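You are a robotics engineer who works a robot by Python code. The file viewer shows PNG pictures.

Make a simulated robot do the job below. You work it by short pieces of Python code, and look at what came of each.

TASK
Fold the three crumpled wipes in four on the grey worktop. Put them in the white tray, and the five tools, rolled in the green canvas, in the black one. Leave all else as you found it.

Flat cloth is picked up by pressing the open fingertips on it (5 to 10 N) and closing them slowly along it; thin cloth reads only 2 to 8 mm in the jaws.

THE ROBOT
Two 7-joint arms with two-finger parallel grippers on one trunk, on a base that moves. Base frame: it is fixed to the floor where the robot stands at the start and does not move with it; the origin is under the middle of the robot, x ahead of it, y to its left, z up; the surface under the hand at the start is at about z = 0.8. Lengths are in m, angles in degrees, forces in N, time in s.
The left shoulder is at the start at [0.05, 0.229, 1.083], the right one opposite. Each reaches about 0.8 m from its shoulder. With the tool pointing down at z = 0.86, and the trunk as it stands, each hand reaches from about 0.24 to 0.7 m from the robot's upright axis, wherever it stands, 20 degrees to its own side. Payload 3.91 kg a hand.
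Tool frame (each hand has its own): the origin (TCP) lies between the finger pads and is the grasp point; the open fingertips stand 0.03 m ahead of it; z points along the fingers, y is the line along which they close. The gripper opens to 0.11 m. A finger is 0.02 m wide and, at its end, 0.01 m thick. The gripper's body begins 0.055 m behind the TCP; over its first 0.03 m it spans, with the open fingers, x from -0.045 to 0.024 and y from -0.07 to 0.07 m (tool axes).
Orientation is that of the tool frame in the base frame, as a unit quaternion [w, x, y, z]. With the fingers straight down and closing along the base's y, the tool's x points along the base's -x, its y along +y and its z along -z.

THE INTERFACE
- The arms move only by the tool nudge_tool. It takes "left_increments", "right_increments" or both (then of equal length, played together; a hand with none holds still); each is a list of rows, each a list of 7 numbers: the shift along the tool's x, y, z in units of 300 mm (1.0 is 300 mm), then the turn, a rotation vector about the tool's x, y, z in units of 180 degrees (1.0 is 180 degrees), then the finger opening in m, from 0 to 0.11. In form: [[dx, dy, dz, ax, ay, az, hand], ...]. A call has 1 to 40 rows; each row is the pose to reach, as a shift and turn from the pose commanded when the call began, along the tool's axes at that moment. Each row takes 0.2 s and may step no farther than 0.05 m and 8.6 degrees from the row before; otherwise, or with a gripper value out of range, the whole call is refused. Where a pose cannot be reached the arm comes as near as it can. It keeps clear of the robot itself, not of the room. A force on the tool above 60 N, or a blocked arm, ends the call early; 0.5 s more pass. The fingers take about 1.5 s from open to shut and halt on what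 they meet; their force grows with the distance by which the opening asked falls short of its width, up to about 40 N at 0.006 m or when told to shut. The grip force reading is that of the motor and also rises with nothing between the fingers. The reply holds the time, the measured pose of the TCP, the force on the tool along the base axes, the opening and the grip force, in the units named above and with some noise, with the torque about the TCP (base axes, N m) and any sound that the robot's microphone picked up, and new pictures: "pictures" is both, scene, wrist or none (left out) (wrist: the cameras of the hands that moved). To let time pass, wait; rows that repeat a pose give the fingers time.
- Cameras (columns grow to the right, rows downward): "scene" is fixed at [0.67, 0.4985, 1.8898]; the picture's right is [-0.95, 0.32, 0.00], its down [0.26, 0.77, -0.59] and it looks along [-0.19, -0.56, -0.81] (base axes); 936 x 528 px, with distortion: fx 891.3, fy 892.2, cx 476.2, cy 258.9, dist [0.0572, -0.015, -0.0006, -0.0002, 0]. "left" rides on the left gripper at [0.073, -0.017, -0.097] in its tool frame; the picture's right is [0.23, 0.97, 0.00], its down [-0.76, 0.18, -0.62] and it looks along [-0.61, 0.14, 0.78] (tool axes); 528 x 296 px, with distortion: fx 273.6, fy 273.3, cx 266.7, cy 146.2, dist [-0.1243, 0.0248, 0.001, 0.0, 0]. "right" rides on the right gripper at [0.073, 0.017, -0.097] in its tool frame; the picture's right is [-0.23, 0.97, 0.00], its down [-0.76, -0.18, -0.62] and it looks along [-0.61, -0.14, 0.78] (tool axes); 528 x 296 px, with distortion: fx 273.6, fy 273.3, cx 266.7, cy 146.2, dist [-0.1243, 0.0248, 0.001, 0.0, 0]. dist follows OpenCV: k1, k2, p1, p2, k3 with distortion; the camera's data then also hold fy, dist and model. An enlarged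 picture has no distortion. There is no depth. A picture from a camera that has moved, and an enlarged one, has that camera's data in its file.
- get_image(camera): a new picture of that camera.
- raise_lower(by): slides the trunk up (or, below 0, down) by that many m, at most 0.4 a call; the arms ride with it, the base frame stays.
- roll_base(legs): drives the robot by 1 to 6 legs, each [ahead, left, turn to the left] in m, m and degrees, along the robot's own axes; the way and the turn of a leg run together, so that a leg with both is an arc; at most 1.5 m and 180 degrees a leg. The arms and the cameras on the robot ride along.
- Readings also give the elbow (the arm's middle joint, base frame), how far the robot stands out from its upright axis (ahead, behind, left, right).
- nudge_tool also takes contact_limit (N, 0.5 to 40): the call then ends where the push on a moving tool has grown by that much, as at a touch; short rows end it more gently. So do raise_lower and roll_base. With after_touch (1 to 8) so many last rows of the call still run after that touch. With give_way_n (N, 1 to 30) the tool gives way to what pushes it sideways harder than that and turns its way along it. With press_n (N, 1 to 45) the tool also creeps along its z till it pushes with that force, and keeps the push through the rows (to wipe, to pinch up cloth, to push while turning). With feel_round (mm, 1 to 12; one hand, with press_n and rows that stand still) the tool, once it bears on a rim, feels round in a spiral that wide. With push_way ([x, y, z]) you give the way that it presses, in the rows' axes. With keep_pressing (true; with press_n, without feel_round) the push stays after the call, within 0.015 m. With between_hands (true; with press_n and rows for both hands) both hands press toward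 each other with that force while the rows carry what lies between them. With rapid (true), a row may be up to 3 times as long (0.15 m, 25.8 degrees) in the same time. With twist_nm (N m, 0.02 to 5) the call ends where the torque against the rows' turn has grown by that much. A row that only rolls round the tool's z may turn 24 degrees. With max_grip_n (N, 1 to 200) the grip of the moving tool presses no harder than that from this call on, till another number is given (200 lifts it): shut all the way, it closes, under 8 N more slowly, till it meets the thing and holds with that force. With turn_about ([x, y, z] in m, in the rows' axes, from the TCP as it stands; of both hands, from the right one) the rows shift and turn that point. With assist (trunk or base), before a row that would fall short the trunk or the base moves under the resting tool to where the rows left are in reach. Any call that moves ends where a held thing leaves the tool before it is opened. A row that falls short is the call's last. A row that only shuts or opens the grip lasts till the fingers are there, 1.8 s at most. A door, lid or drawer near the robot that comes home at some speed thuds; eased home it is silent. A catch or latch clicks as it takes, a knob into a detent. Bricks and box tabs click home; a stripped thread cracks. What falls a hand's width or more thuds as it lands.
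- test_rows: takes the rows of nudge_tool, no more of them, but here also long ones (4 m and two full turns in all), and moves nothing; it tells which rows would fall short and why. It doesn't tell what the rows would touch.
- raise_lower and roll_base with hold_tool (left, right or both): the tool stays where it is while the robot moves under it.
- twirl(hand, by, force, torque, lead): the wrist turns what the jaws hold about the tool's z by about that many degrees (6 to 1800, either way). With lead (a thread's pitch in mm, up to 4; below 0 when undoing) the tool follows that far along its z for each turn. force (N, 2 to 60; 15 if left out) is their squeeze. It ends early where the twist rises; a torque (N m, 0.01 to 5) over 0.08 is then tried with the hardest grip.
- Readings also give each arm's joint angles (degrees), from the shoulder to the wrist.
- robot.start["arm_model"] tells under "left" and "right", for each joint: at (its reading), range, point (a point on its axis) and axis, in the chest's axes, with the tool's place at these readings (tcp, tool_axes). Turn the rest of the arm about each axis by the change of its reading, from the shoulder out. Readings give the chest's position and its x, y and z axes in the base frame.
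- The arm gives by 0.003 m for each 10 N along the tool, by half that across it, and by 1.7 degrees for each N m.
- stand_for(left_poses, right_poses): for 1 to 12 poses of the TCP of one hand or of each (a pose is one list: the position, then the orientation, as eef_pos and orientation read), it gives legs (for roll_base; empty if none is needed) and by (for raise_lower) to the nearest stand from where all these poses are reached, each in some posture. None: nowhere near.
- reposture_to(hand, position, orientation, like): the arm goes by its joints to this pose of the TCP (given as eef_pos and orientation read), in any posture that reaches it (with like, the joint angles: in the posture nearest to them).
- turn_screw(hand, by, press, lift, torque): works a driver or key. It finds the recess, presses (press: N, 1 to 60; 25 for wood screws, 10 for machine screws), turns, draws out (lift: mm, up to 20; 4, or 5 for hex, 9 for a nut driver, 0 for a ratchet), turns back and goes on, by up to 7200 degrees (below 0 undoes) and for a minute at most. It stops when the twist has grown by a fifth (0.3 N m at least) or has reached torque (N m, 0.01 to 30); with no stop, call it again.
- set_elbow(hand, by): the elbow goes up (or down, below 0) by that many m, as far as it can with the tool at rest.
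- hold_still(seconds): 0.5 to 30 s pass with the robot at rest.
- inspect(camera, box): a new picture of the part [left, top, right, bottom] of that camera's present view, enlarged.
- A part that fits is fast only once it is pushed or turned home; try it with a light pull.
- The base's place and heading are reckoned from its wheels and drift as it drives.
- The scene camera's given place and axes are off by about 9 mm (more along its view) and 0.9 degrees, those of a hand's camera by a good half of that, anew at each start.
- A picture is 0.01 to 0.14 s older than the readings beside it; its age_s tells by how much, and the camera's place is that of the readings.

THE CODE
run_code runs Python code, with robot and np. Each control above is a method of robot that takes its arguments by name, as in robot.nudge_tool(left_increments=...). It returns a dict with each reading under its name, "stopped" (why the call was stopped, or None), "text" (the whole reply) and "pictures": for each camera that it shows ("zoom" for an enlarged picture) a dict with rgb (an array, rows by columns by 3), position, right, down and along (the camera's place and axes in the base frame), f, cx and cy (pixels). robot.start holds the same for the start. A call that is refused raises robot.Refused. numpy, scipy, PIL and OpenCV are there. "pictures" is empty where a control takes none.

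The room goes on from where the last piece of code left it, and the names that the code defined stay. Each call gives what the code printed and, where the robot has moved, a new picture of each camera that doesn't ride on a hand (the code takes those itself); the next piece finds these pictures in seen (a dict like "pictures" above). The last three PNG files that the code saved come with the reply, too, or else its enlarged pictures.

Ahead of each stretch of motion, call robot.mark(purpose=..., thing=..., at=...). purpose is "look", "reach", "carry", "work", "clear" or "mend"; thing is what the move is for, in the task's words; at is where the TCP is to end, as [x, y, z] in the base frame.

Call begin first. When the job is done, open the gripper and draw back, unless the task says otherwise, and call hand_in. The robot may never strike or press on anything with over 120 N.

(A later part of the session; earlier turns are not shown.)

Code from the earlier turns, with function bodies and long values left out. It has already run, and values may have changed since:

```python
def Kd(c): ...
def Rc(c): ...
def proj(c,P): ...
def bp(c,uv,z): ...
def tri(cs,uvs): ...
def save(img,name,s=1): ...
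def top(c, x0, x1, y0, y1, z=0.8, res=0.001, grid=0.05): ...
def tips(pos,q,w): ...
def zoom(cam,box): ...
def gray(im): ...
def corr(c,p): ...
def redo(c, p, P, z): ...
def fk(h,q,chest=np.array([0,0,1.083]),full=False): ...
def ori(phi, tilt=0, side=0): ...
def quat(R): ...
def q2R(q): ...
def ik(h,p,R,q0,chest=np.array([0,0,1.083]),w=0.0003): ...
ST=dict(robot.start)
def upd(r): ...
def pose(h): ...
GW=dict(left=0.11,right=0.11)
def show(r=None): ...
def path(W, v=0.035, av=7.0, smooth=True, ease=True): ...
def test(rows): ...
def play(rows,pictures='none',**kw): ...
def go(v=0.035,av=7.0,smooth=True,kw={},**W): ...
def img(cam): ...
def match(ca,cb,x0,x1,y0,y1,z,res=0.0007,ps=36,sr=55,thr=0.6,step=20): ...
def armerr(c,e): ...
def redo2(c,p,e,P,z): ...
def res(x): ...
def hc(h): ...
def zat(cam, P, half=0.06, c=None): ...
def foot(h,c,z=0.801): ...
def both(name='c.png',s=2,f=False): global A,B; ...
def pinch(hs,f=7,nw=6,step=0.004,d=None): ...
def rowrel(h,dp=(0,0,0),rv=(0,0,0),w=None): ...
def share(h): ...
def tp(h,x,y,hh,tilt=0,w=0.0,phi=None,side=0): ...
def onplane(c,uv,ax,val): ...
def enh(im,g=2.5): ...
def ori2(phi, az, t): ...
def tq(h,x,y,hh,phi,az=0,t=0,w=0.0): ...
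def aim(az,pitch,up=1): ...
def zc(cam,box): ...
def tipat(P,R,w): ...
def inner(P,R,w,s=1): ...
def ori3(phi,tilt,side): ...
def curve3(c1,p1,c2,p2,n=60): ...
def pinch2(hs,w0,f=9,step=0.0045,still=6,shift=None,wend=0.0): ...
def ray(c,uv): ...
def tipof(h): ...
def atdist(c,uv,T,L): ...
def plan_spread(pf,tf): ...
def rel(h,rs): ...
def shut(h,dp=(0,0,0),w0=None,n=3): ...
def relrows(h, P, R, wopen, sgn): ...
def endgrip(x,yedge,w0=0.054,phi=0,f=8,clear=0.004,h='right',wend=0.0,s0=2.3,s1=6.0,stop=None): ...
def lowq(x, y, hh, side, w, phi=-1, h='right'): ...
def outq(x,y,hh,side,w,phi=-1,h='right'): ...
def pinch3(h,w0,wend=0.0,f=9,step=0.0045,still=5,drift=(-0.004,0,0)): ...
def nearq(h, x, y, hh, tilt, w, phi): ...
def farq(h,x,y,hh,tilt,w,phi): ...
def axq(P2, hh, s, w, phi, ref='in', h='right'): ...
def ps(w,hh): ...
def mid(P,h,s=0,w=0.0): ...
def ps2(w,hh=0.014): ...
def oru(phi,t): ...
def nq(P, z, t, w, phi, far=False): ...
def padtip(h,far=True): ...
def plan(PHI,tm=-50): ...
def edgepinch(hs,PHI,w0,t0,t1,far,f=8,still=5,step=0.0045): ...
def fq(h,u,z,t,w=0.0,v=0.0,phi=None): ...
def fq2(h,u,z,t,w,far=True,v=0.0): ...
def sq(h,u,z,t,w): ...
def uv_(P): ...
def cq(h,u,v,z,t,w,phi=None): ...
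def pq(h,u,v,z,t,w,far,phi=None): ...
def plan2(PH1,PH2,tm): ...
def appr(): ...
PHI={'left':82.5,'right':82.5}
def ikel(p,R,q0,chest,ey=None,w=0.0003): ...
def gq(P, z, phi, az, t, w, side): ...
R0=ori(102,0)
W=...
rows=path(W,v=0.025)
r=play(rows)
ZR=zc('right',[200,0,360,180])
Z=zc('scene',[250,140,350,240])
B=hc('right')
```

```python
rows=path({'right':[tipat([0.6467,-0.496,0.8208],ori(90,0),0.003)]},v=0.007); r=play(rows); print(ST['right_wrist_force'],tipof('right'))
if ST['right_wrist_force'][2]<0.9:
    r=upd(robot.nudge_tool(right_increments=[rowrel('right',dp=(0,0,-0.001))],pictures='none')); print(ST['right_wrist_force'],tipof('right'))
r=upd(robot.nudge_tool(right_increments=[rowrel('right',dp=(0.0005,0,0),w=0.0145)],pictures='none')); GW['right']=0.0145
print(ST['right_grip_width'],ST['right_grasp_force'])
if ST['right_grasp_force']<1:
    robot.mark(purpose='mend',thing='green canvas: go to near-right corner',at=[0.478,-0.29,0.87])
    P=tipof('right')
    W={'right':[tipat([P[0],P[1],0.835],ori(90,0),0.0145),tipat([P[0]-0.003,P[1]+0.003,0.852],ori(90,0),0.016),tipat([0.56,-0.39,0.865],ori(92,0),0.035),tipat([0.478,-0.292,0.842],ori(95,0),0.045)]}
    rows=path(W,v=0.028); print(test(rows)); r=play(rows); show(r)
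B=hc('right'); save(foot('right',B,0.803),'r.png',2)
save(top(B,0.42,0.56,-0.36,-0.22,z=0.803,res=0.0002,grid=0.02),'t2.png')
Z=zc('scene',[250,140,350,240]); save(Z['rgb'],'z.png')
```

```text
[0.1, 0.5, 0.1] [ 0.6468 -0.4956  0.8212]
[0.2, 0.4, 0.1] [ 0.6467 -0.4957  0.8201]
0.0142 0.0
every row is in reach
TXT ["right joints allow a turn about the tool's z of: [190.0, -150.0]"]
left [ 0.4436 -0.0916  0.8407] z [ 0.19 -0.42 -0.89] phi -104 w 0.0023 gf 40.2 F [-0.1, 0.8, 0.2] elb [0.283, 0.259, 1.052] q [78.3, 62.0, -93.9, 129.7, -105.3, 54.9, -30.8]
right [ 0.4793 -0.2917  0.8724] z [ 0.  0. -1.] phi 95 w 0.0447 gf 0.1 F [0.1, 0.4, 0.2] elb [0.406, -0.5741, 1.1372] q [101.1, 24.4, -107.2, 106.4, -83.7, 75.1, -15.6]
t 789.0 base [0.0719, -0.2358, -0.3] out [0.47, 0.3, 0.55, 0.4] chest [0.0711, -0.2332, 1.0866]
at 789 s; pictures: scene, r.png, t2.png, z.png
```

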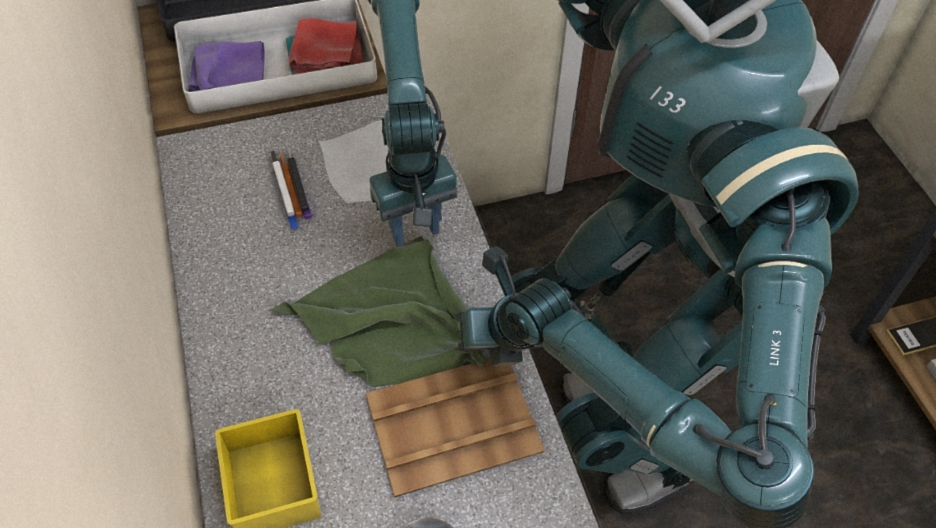

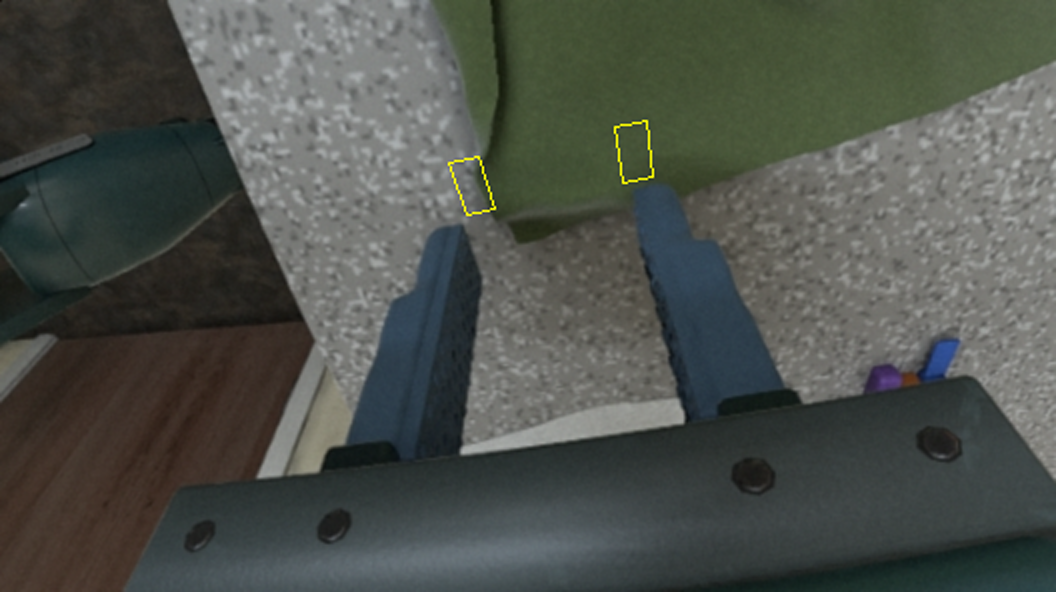

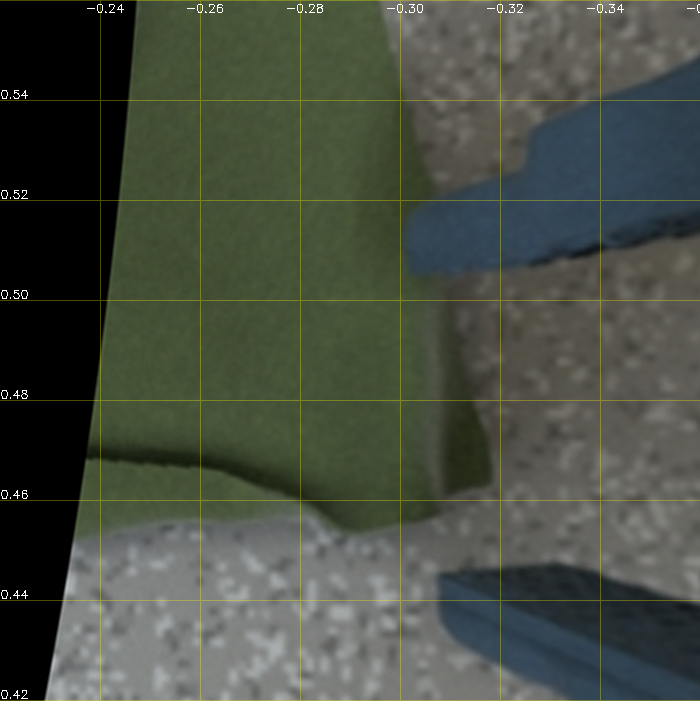

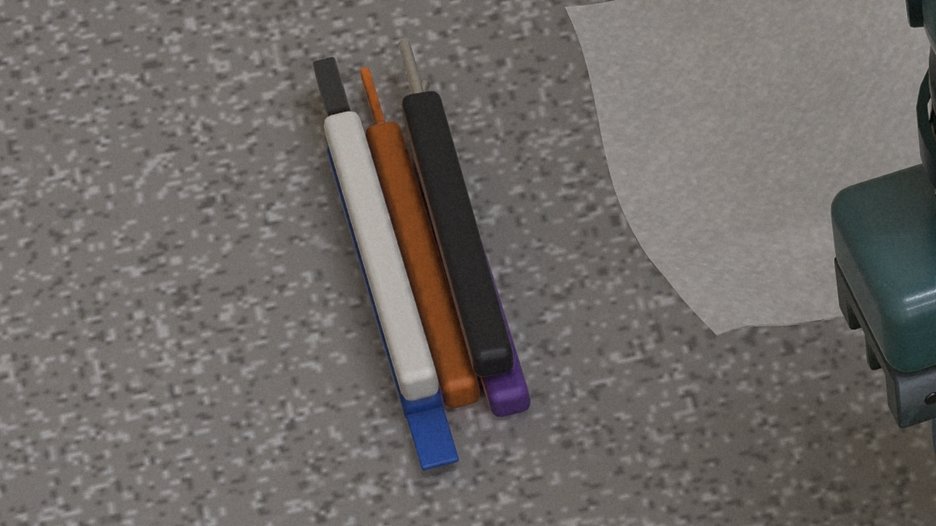

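```python
PHI['right']=92
W={'right':[nq([0.4505,-0.304,0],0.8085,2,0.046,92,False)]}
rows=path(W,v=0.018); r=play(rows); print(tipof('right'),ST['right_wrist_force'])
r=edgepinch(['right'],PHI,0.046,2,5.5,True,still=4)
B=hc('right'); save(B['rgb'],'r.png',2)
Z=zc('scene',[290,170,490,400]); save(Z['rgb'],'z.png')
```

```text
[ 0.4727 -0.3032  0.8095] [0.4, 0.5, 0.4]
every row is in reach
TXT ["right joints allow a turn about the tool's z of: [180.0, -160.0]"]
left [ 0.4432 -0.0915  0.841 ] z [ 0.19 -0.42 -0.89] phi -104 w 0.0023 gf 39.9 F [0.0, 0.5, 0.2] elb [0.283, 0.259, 1.052] q [78.3, 62.0, -93.9, 129.7, -105.3, 54.9, -30.8]
right [ 0.4909 -0.302   0.8343] z [ 0.09 -0.02 -1.  ] phi 92 w 0.0023 gf 39.9 F [-2.9, -0.1, 7.6] elb [0.4081, -0.5761, 1.1209] q [98.1, 24.6, -111.1, 107.1, -93.5, 71.1, -9.8]
t 793.4 base [0.072, -0.2358, -0.3] out [0.47, 0.3, 0.55, 0.4] chest [0.0706, -0.2332, 1.0866]
at 793 s; pictures: scene, r.png, z.png
```

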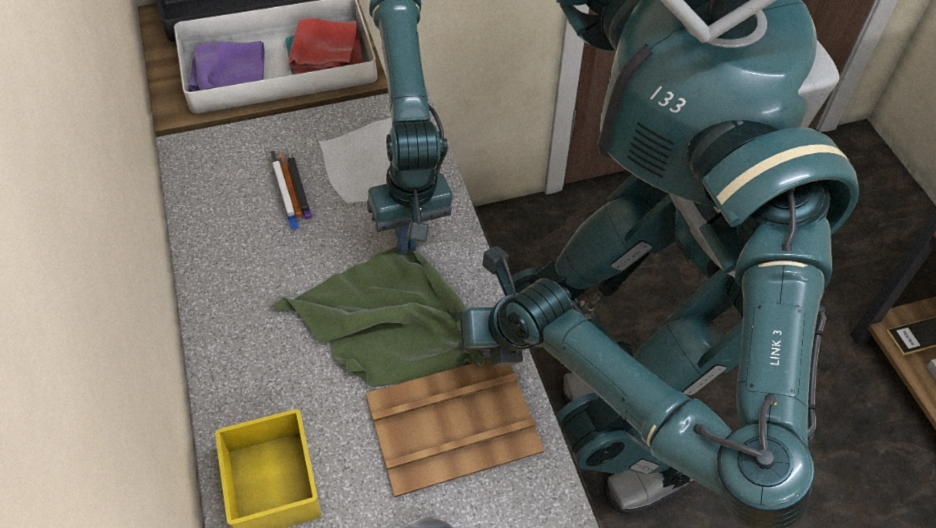

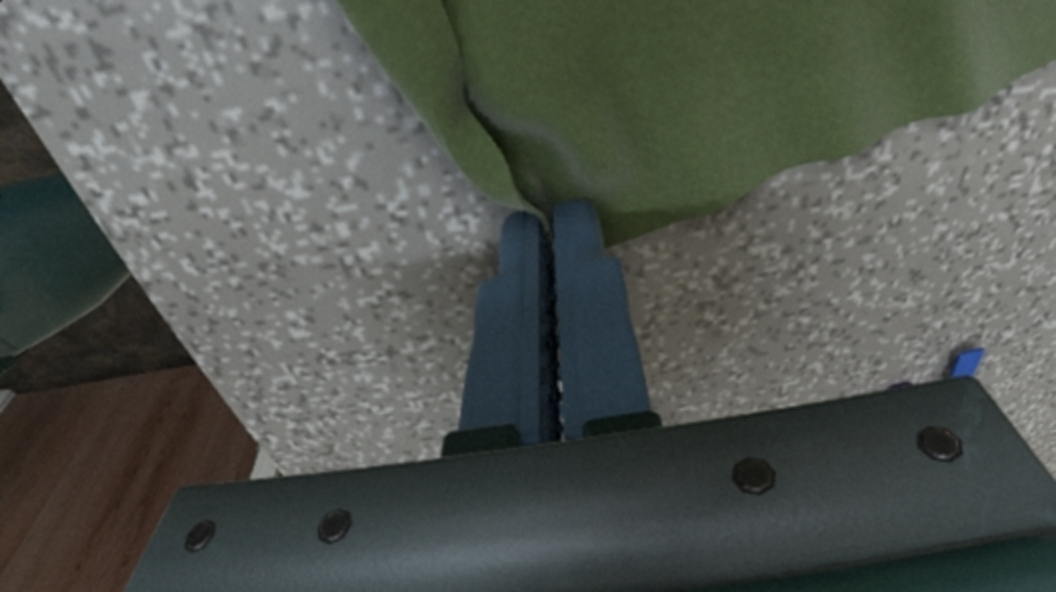

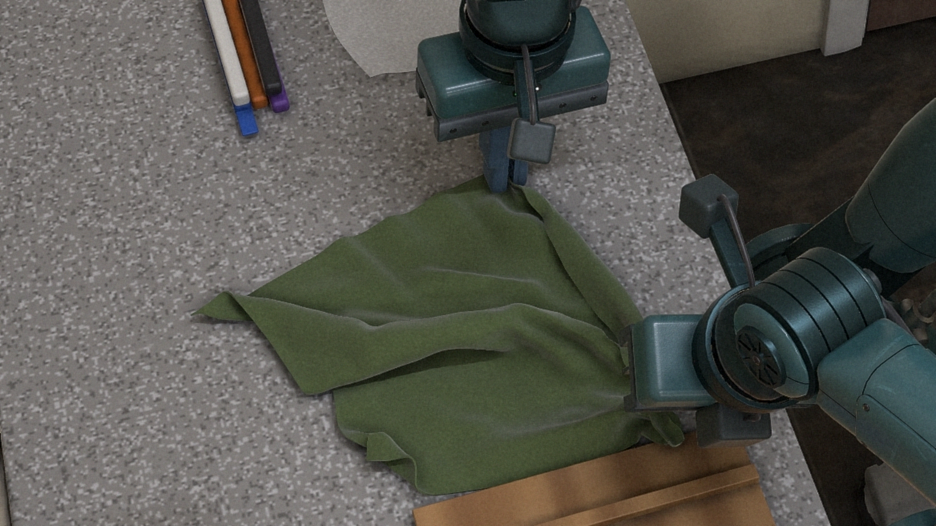

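```python
robot.mark(purpose='mend',thing='green canvas: lift to let it hang out',at=[0.60,-0.225,1.10])
def lr(h,P,t,side,phi,w=0.0): return tipat(P,ori(phi,t,side),w)
W={'left':[lr('left',[0.475,-0.112,0.88],12,-18,-100),lr('left',[0.54,-0.118,0.99],20,-12,-95),lr('left',[0.60,-0.12,1.085],28,-10,-92)],
   'right':[lr('right',[0.505,-0.308,0.875],10,5,91),lr('right',[0.55,-0.323,0.99],20,9,90),lr('right',[0.60,-0.332,1.09],28,10,90)]}
rows=path(W,v=0.028); tx=test(rows); print(tx)
if 'every' in tx:
    r=play(rows); show(r)
    Z=zc('scene',[200,120,520,420]); save(Z['rgb'],'z.png')
    both('c.png',2)
```

```text
every row is in reach
TXT ["left joints allow a turn about the tool's z of: [140.0, -200.0]", "right joints allow a turn about the tool's z of: [190.0, -150.0]"]
left [ 0.5861 -0.1159  1.1115] z [ 0.47 -0.15 -0.87] phi -92 w 0.0023 gf 40.3 F [-0.3, 0.9, 0.3] elb [0.366, 0.1661, 1.1781] q [109.7, 37.1, -80.8, 98.8, -91.9, 87.3, -26.3]
right [ 0.5854 -0.3379  1.1134] z [ 0.47  0.15 -0.87] phi 90 w 0.0023 gf 39.7 F [0.6, 0.5, 0.2] elb [0.35, -0.6239, 1.221] q [120.4, 34.8, -94.6, 97.9, -85.0, 78.3, -22.9]
t 796.5 base [0.0719, -0.2358, -0.3] out [0.54, 0.3, 0.46, 0.45] chest [0.0715, -0.2333, 1.0882]
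at 798 s; pictures: scene, z.png, c.png
```

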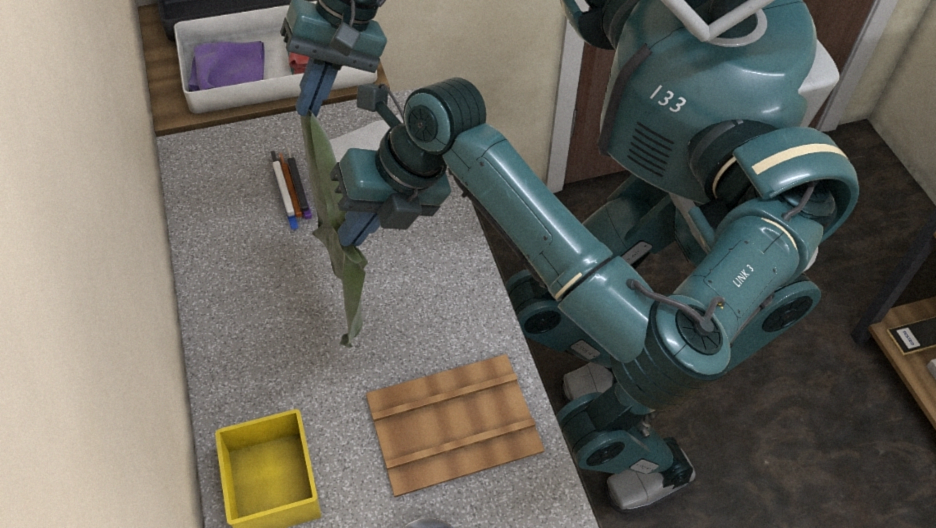

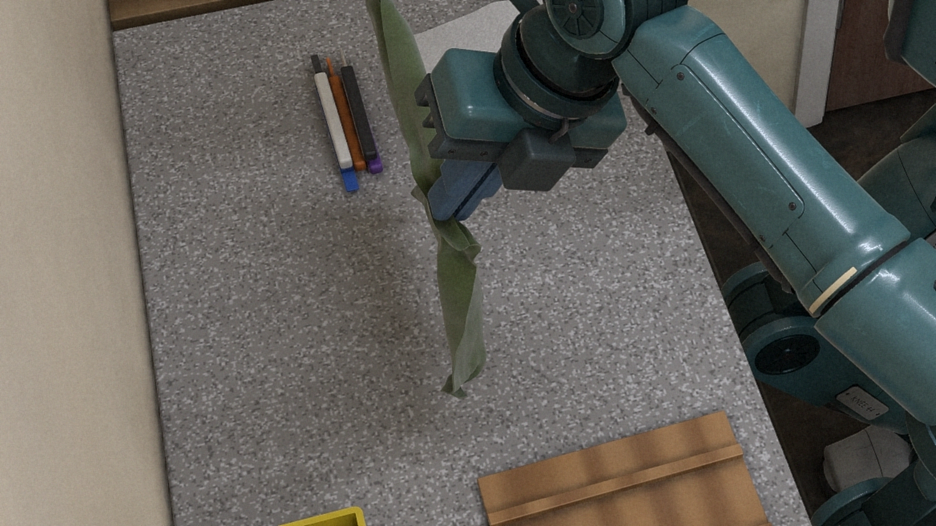

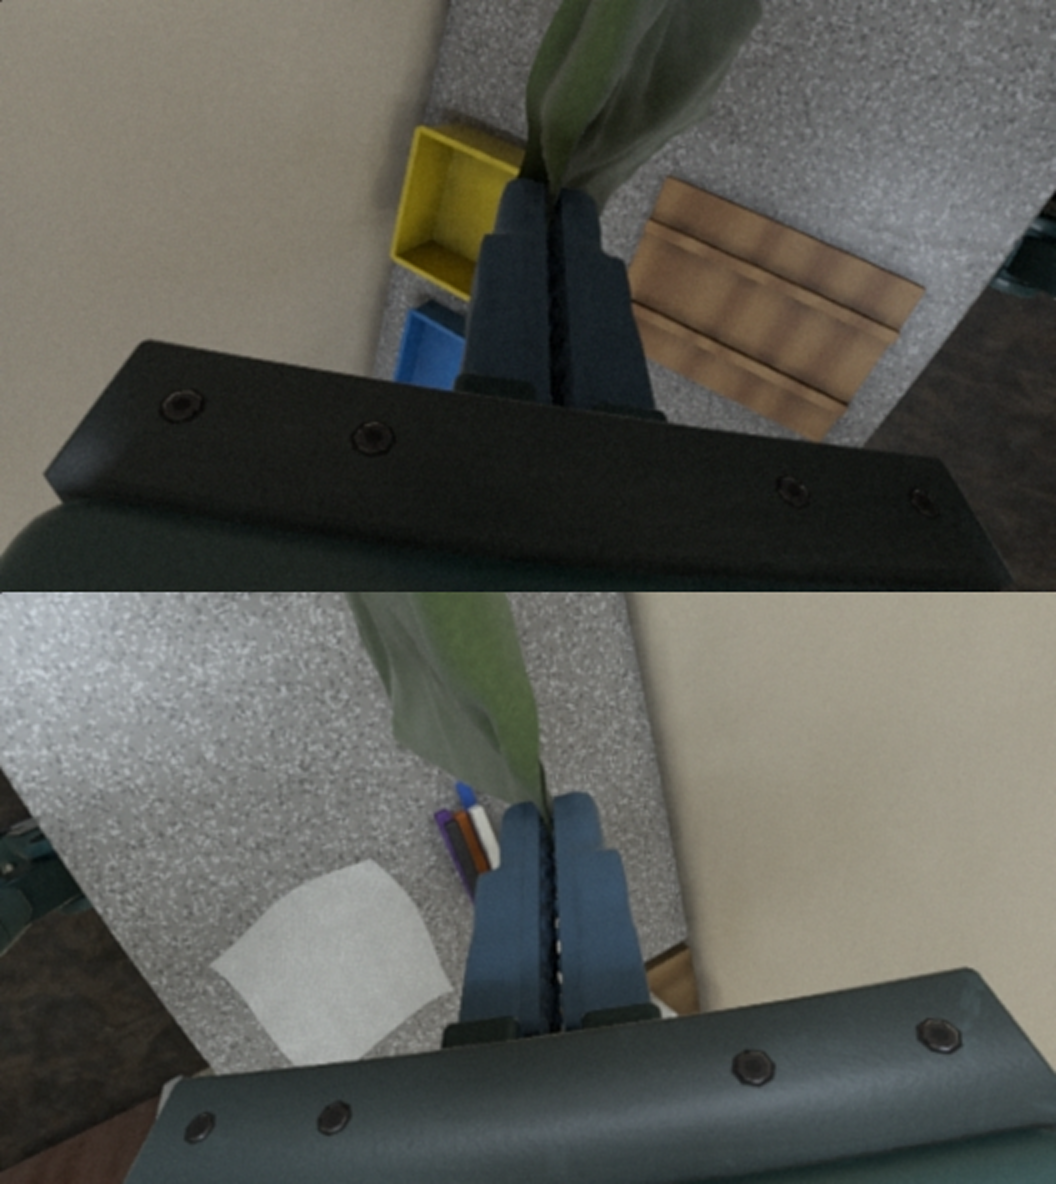

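```python
robot.mark(purpose='mend',thing='green canvas: lay it out flat',at=[0.42,-0.228,0.835])
W={'left':[lr('left',[0.675,-0.116,1.065],32,-8,-92),lr('left',[0.665,-0.115,1.02],32,-8,-92),lr('left',[0.58,-0.115,0.935],28,-9,-92),lr('left',[0.49,-0.115,0.855],24,-10,-92),lr('left',[0.445,-0.115,0.822],20,-10,-92)],
   'right':[lr('right',[0.672,-0.340,1.085],32,8,90),lr('right',[0.66,-0.341,1.04],32,8,90),lr('right',[0.57,-0.341,0.945],28,9,90),lr('right',[0.475,-0.341,0.86],24,10,90),lr('right',[0.428,-0.341,0.826],20,10,90)]}
rows=path(W,v=0.022); tx=test(rows); print(tx,len(rows['left']))
if 'every' in tx:
    r=play(rows); show(r)
    Z=zc('scene',[260,170,520,420]); save(Z['rgb'],'z.png')
    both('c.png',2)
    save(top(Z,0.36,0.76,-0.5,-0.04,z=0.803,res=0.0005),'t.png')
```

```text
every row is in reach 21
TXT ["left joints allow a turn about the tool's z of: [200.0, -210.0]", "right joints allow a turn about the tool's z of: [170.0, -210.0]"]
left [ 0.4339 -0.1111  0.8492] z [ 0.35 -0.17 -0.92] phi -92 w 0.0023 gf 39.8 F [0.1, -2.0, 0.4] elb [0.3371, 0.218, 1.0601] q [82.8, 49.6, -98.0, 136.2, -123.8, 74.0, 1.8]
right [ 0.4161 -0.3443  0.8548] z [ 0.34  0.16 -0.92] phi 90 w 0.0023 gf 40.2 F [1.0, 2.9, 0.5] elb [0.355, -0.6641, 1.1142] q [97.9, 43.7, -112.6, 138.5, -121.8, 67.7, 14.1]
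t 803.7 base [0.0719, -0.2358, -0.3] out [0.4, 0.3, 0.51, 0.5] chest [0.0712, -0.2331, 1.0895]
at 804 s; pictures: scene, z.png, c.png, t.png
```

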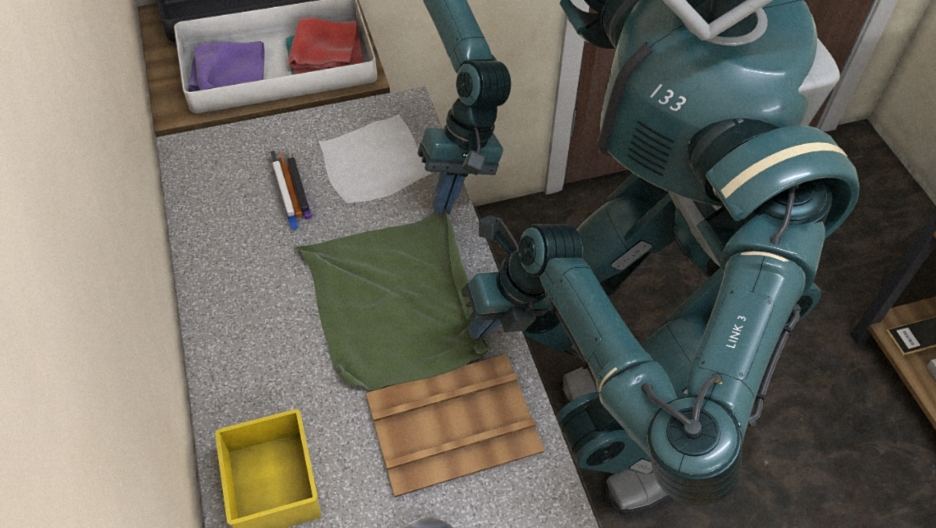

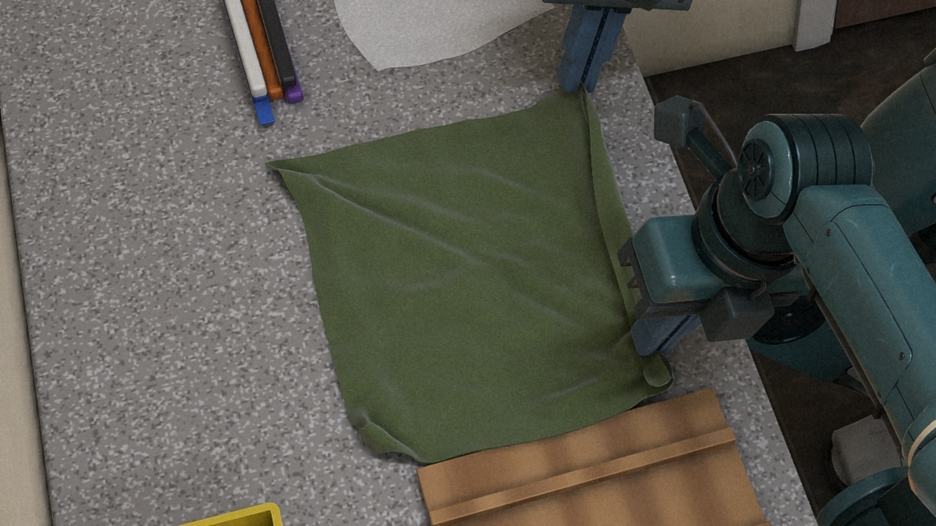

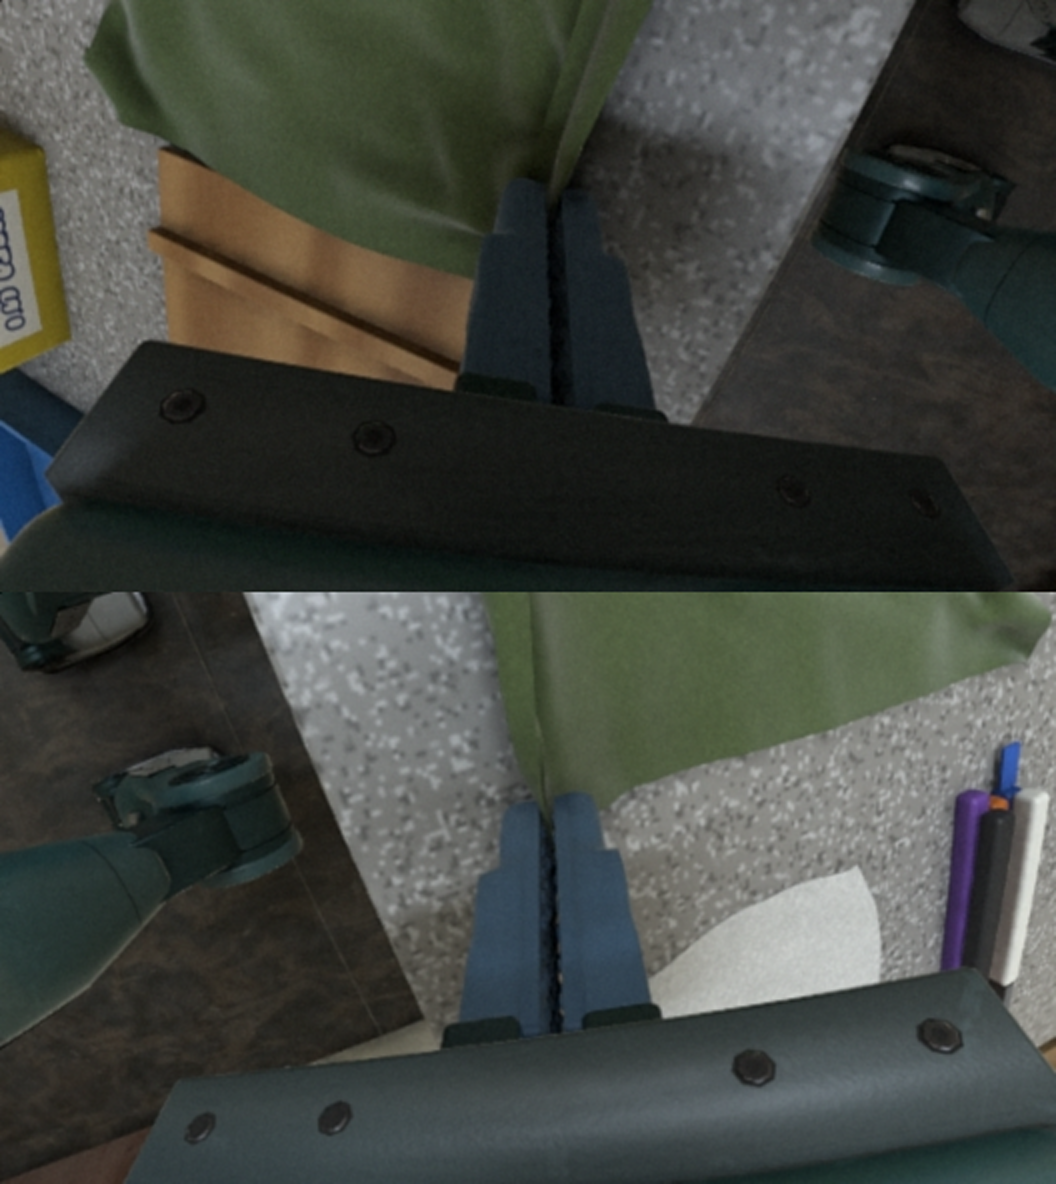

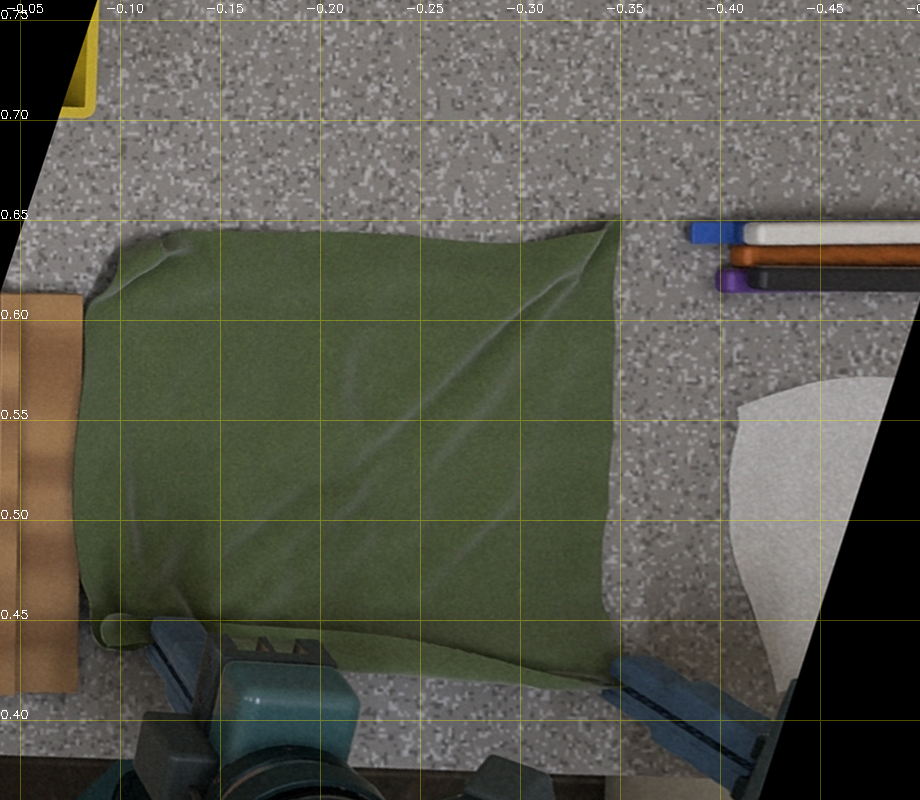

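```python
W={'left':[lr('left',[0.440,-0.117,0.810],12,-22,-95)],
   'right':[lr('right',[0.421,-0.339,0.8095],16,6,90)]}
rows=path(W,v=0.012)
p,R,w=rows['right'][-1]; rows['right']+=[(p,R,0.022)]; rows['left']+=[rows['left'][-1]]
print(test(rows)); r=play(rows); show(r)
robot.mark(purpose='reach',thing='the five stacked tools',at=[0.635,-0.466,0.875])
W={'right':[lr('right',[0.416,-0.342,0.845],14,5,90,0.022),lr('right',[0.52,-0.40,0.875],6,2,90,0.036),lr('right',[0.634,-0.466,0.848],0,0,90,0.050)]}
rows=path(W,v=0.03); print(test(rows)); r=play(rows); show(r)
B=hc('right'); save(foot('right',B,0.808),'r.png',2)
save(top(B,0.59,0.68,-0.56,-0.40,z=0.821,res=0.00018,grid=0.01),'t2.png')
Z=zc('scene',[260,170,520,420]); save(top(Z,0.36,0.76,-0.5,-0.04,z=0.803,res=0.0005),'t.png')
```

```text
every row is in reach
TXT ["left joints allow a turn about the tool's z of: [160.0, -190.0]", "right joints allow a turn about the tool's z of: [170.0, -200.0]"]
left [ 0.4342 -0.1053  0.8368] z [ 0.21 -0.36 -0.91] phi -95 w 0.0023 gf 40.3 F [-0.1, 0.7, 0.8] elb [0.3019, 0.2462, 1.054] q [79.5, 57.7, -96.5, 131.8, -112.0, 58.7, -14.4]
right [ 0.4139 -0.3433  0.8383] z [ 0.27  0.1  -0.96] phi 90 w 0.022 gf 0.0 F [2.2, 0.6, 1.9] elb [0.3691, -0.6471, 1.1119] q [96.9, 39.7, -113.3, 134.9, -117.2, 69.7, 12.0]
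t 804.9 base [0.072, -0.2358, -0.3] out [0.41, 0.3, 0.54, 0.48] chest [0.0713, -0.2333, 1.0896]
every row is in reach
TXT ["right joints allow a turn about the tool's z of: [230.0, -110.0]"]
left [ 0.4345 -0.1058  0.8377] z [ 0.2  -0.36 -0.91] phi -95 w 0.0023 gf 39.9 F [-0.5, 0.7, -0.3] elb [0.3049, 0.245, 1.0602] q [82.4, 57.4, -98.9, 131.6, -110.7, 57.9, -14.1]
right [ 0.634  -0.4655  0.8776] z [-0. -0. -1.] phi 90 w 0.0505 gf 0.0 F [0.2, 0.6, 0.4] elb [0.384, -0.6239, 1.118] q [97.8, 34.6, -107.3, 72.9, -79.9, 79.8, -54.1]
t 807.9 base [0.0719, -0.2358, -0.3] out [0.62, 0.3, 0.54, 0.46] chest [0.0714, -0.2333, 1.0876]
at 808 s; pictures: scene, r.png, t2.png, t.png
```

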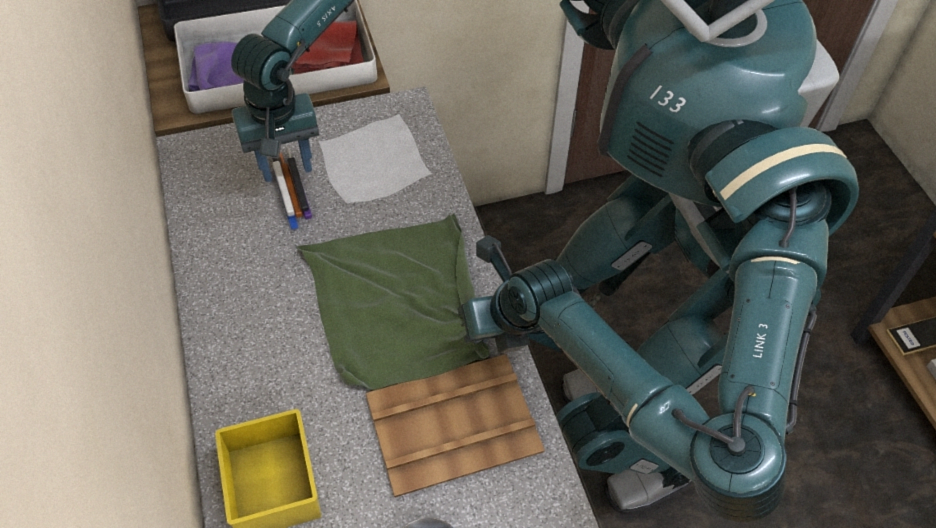

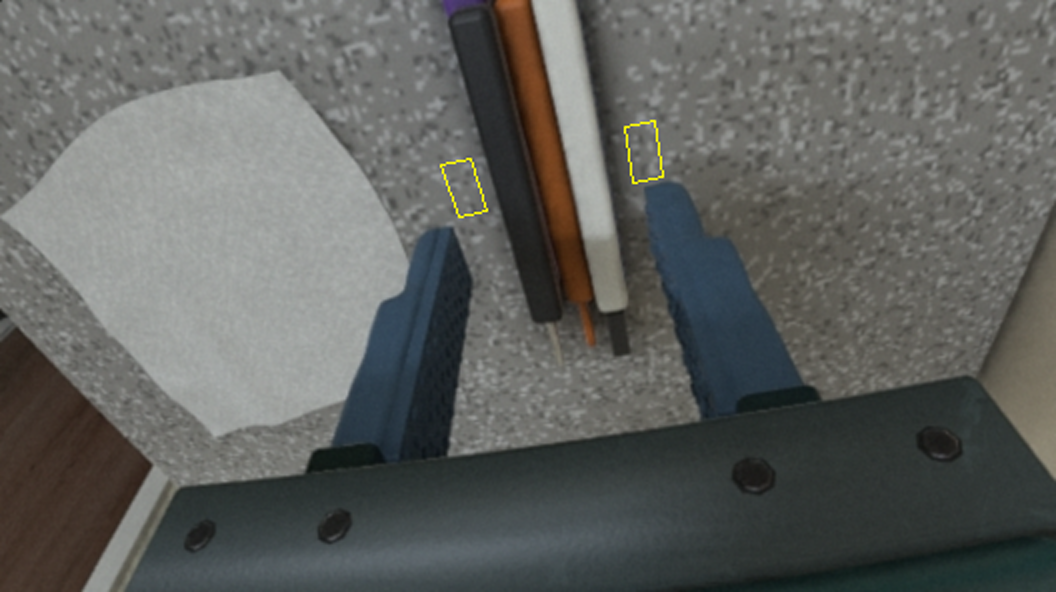

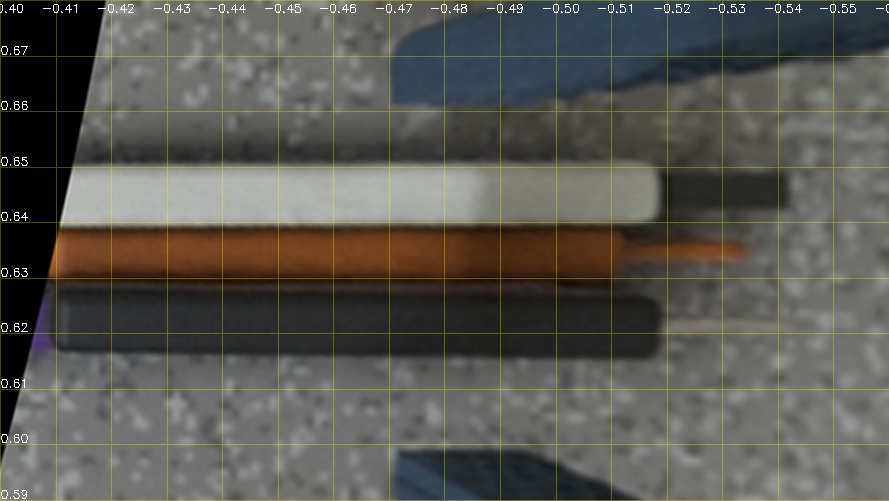

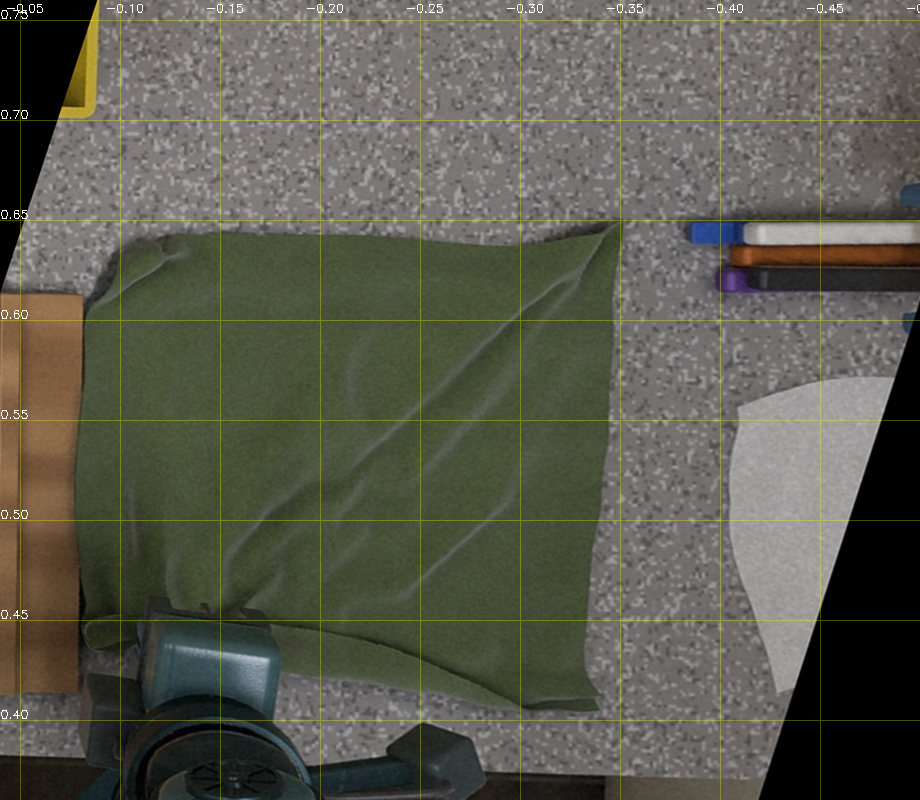

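```python
R0=ori(90,0)
rows=path({'right':[tipat([0.6338,-0.4635,0.8088],R0,0.047)]},v=0.016); r=play(rows); print(ST['right_wrist_force'],tipof('right'))
r=upd(robot.nudge_tool(right_increments=[rowrel('right',w=0.040),rowrel('right',w=0.027)],pictures='none',max_grip_n=13)); GW['right']=0.027; show(r)
if ST['right_grasp_force']>9 and 0.032<ST['right_grip_width']<0.038:
    robot.mark(purpose='carry',thing='the five tools onto the green canvas',at=[0.509,-0.2145,0.839])
    W={'right':[tipat([0.632,-0.46,0.828],R0,0.027),tipat([0.59,-0.35,0.842],ori(89,0),0.027),tipat([0.512,-0.222,0.836],ori(87,0),0.027),tipat([0.509,-0.2145,0.818],ori(87,0),0.027)]}
    rows=path(W,v=0.02); print(test(rows)); r=play(rows); show(r)
B=hc('right'); save(B['rgb'],'r.png',2)
Z=zc('scene',[280,200,520,410]); save(Z['rgb'],'z.png')
```

```text
[0.4, 0.6, 0.2] [ 0.634  -0.4627  0.8088]
TXT ["right joints allow a turn about the tool's z of: [230.0, -110.0]"]
left [ 0.4345 -0.1057  0.8377] z [ 0.2  -0.36 -0.91] phi -95 w 0.0023 gf 40.2 F [-0.3, 0.6, -0.3] elb [0.3049, 0.245, 1.0602] q [82.3, 57.4, -98.9, 131.6, -110.7, 57.9, -14.1]
right [ 0.634  -0.4626  0.8387] z [ 0.  0. -1.] phi 90 w 0.0342 gf 11.2 F [0.4, 0.7, 0.6] elb [0.3871, -0.621, 1.0991] q [93.7, 34.0, -107.9, 72.1, -81.8, 75.6, -53.4]
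t 815.0 base [0.0719, -0.2358, -0.3] out [0.62, 0.3, 0.54, 0.46] chest [0.0713, -0.2333, 1.0876]
every row is in reach
TXT ["right joints allow a turn about the tool's z of: [200.0, -160.0]"]
left [ 0.4346 -0.1057  0.8379] z [ 0.2  -0.36 -0.91] phi -95 w 0.0023 gf 40.1 F [-0.4, 0.8, -0.1] elb [0.305, 0.2451, 1.0609] q [82.1, 57.3, -99.0, 131.5, -110.9, 57.7, -14.1]
right [ 0.5084 -0.2142  0.848 ] z [-0.   -0.01 -1.  ] phi 87 w 0.0342 gf 11.5 F [0.4, 0.7, -0.2] elb [0.4281, -0.4922, 1.118] q [96.5, 8.7, -107.3, 88.8, -83.0, 74.2, -9.4]
t 819.4 base [0.0719, -0.2358, -0.3] out [0.5, 0.3, 0.54, 0.32] chest [0.0714, -0.2331, 1.0895]
at 821 s; pictures: scene, r.png, z.png
```

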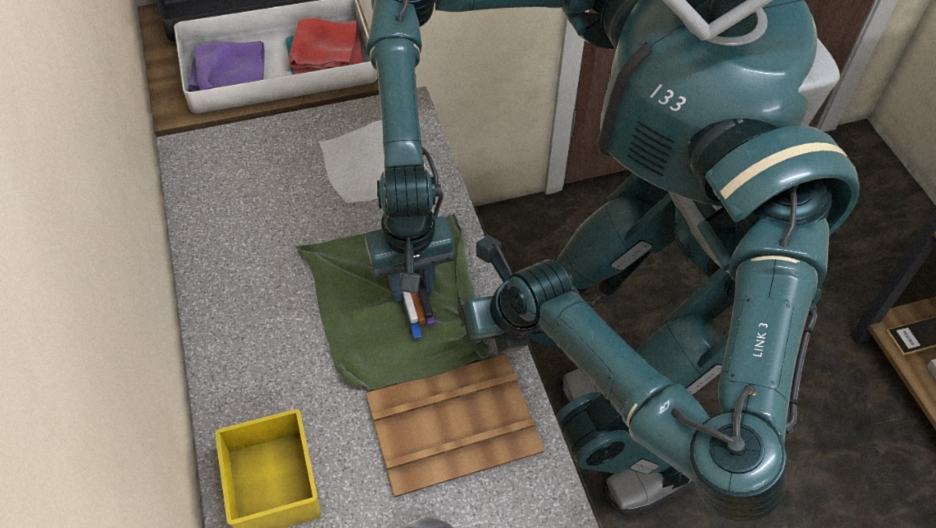

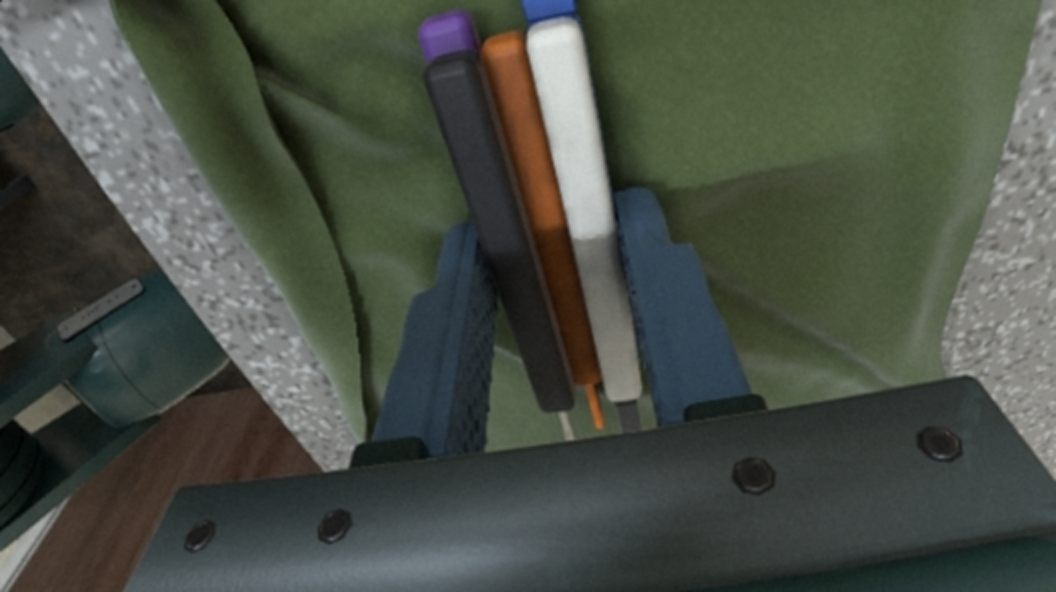

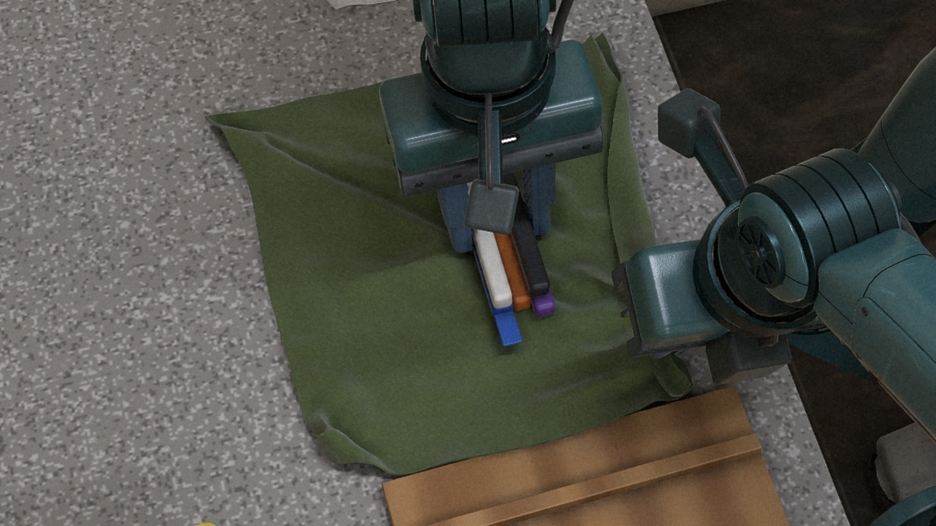

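```python
R0=ori(87,0)
rows=path({'right':[tipat([0.509,-0.2145,0.8078],R0,0.027)]},v=0.006); r=play(rows); print(ST['right_wrist_force'],tipof('right'))
if ST['right_wrist_force'][2]<0.8:
    r=upd(robot.nudge_tool(right_increments=[rowrel('right',dp=(0,0,-0.001))],pictures='none')); print(ST['right_wrist_force'],tipof('right'))
z0=tipof('right')[2]
rows=[rowrel('right',w=0.040),rowrel('right',dp=(0,0,0.005),w=0.040),rowrel('right',dp=(0,0,0.0095),w=0.040)]
r=upd(robot.nudge_tool(right_increments=rows,pictures='none')); GW['right']=0.040; print(tipof('right'))
robot.mark(purpose='work',thing='top two tools: push together',at=list(pose('right')[0]))
rows=[rowrel('right',w=0.031),rowrel('right',w=0.0235)]
r=upd(robot.nudge_tool(right_increments=rows,pictures='none')); GW['right']=0.0235; show(r)
B=hc('right'); save(B['rgb'],'r.png',2)
Z=zc('scene',[360,260,470,360]); save(Z['rgb'],'z.png')
```

```text
[-0.3, 1.0, 4.6] [ 0.5091 -0.2146  0.8089]
[ 0.509  -0.2145  0.8167]
TXT ["right joints allow a turn about the tool's z of: [180.0, -160.0]"]
left [ 0.4346 -0.1058  0.8374] z [ 0.2  -0.36 -0.91] phi -95 w 0.0023 gf 40.5 F [-0.2, 1.0, 0.2] elb [0.305, 0.2451, 1.0609] q [82.1, 57.3, -99.0, 131.5, -111.0, 57.7, -14.1]
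right [ 0.5092 -0.2147  0.8468] z [ 0.  0. -1.] phi 87 w 0.0238 gf 0.2 F [0.6, 0.6, 0.4] elb [0.4281, -0.494, 1.1171] q [96.2, 9.0, -107.2, 88.9, -83.4, 73.8, -9.0]
t 827.0 base [0.0719, -0.2358, -0.3] out [0.5, 0.3, 0.54, 0.32] chest [0.0714, -0.2331, 1.0895]
at 827 s; pictures: scene, r.png, z.png
```

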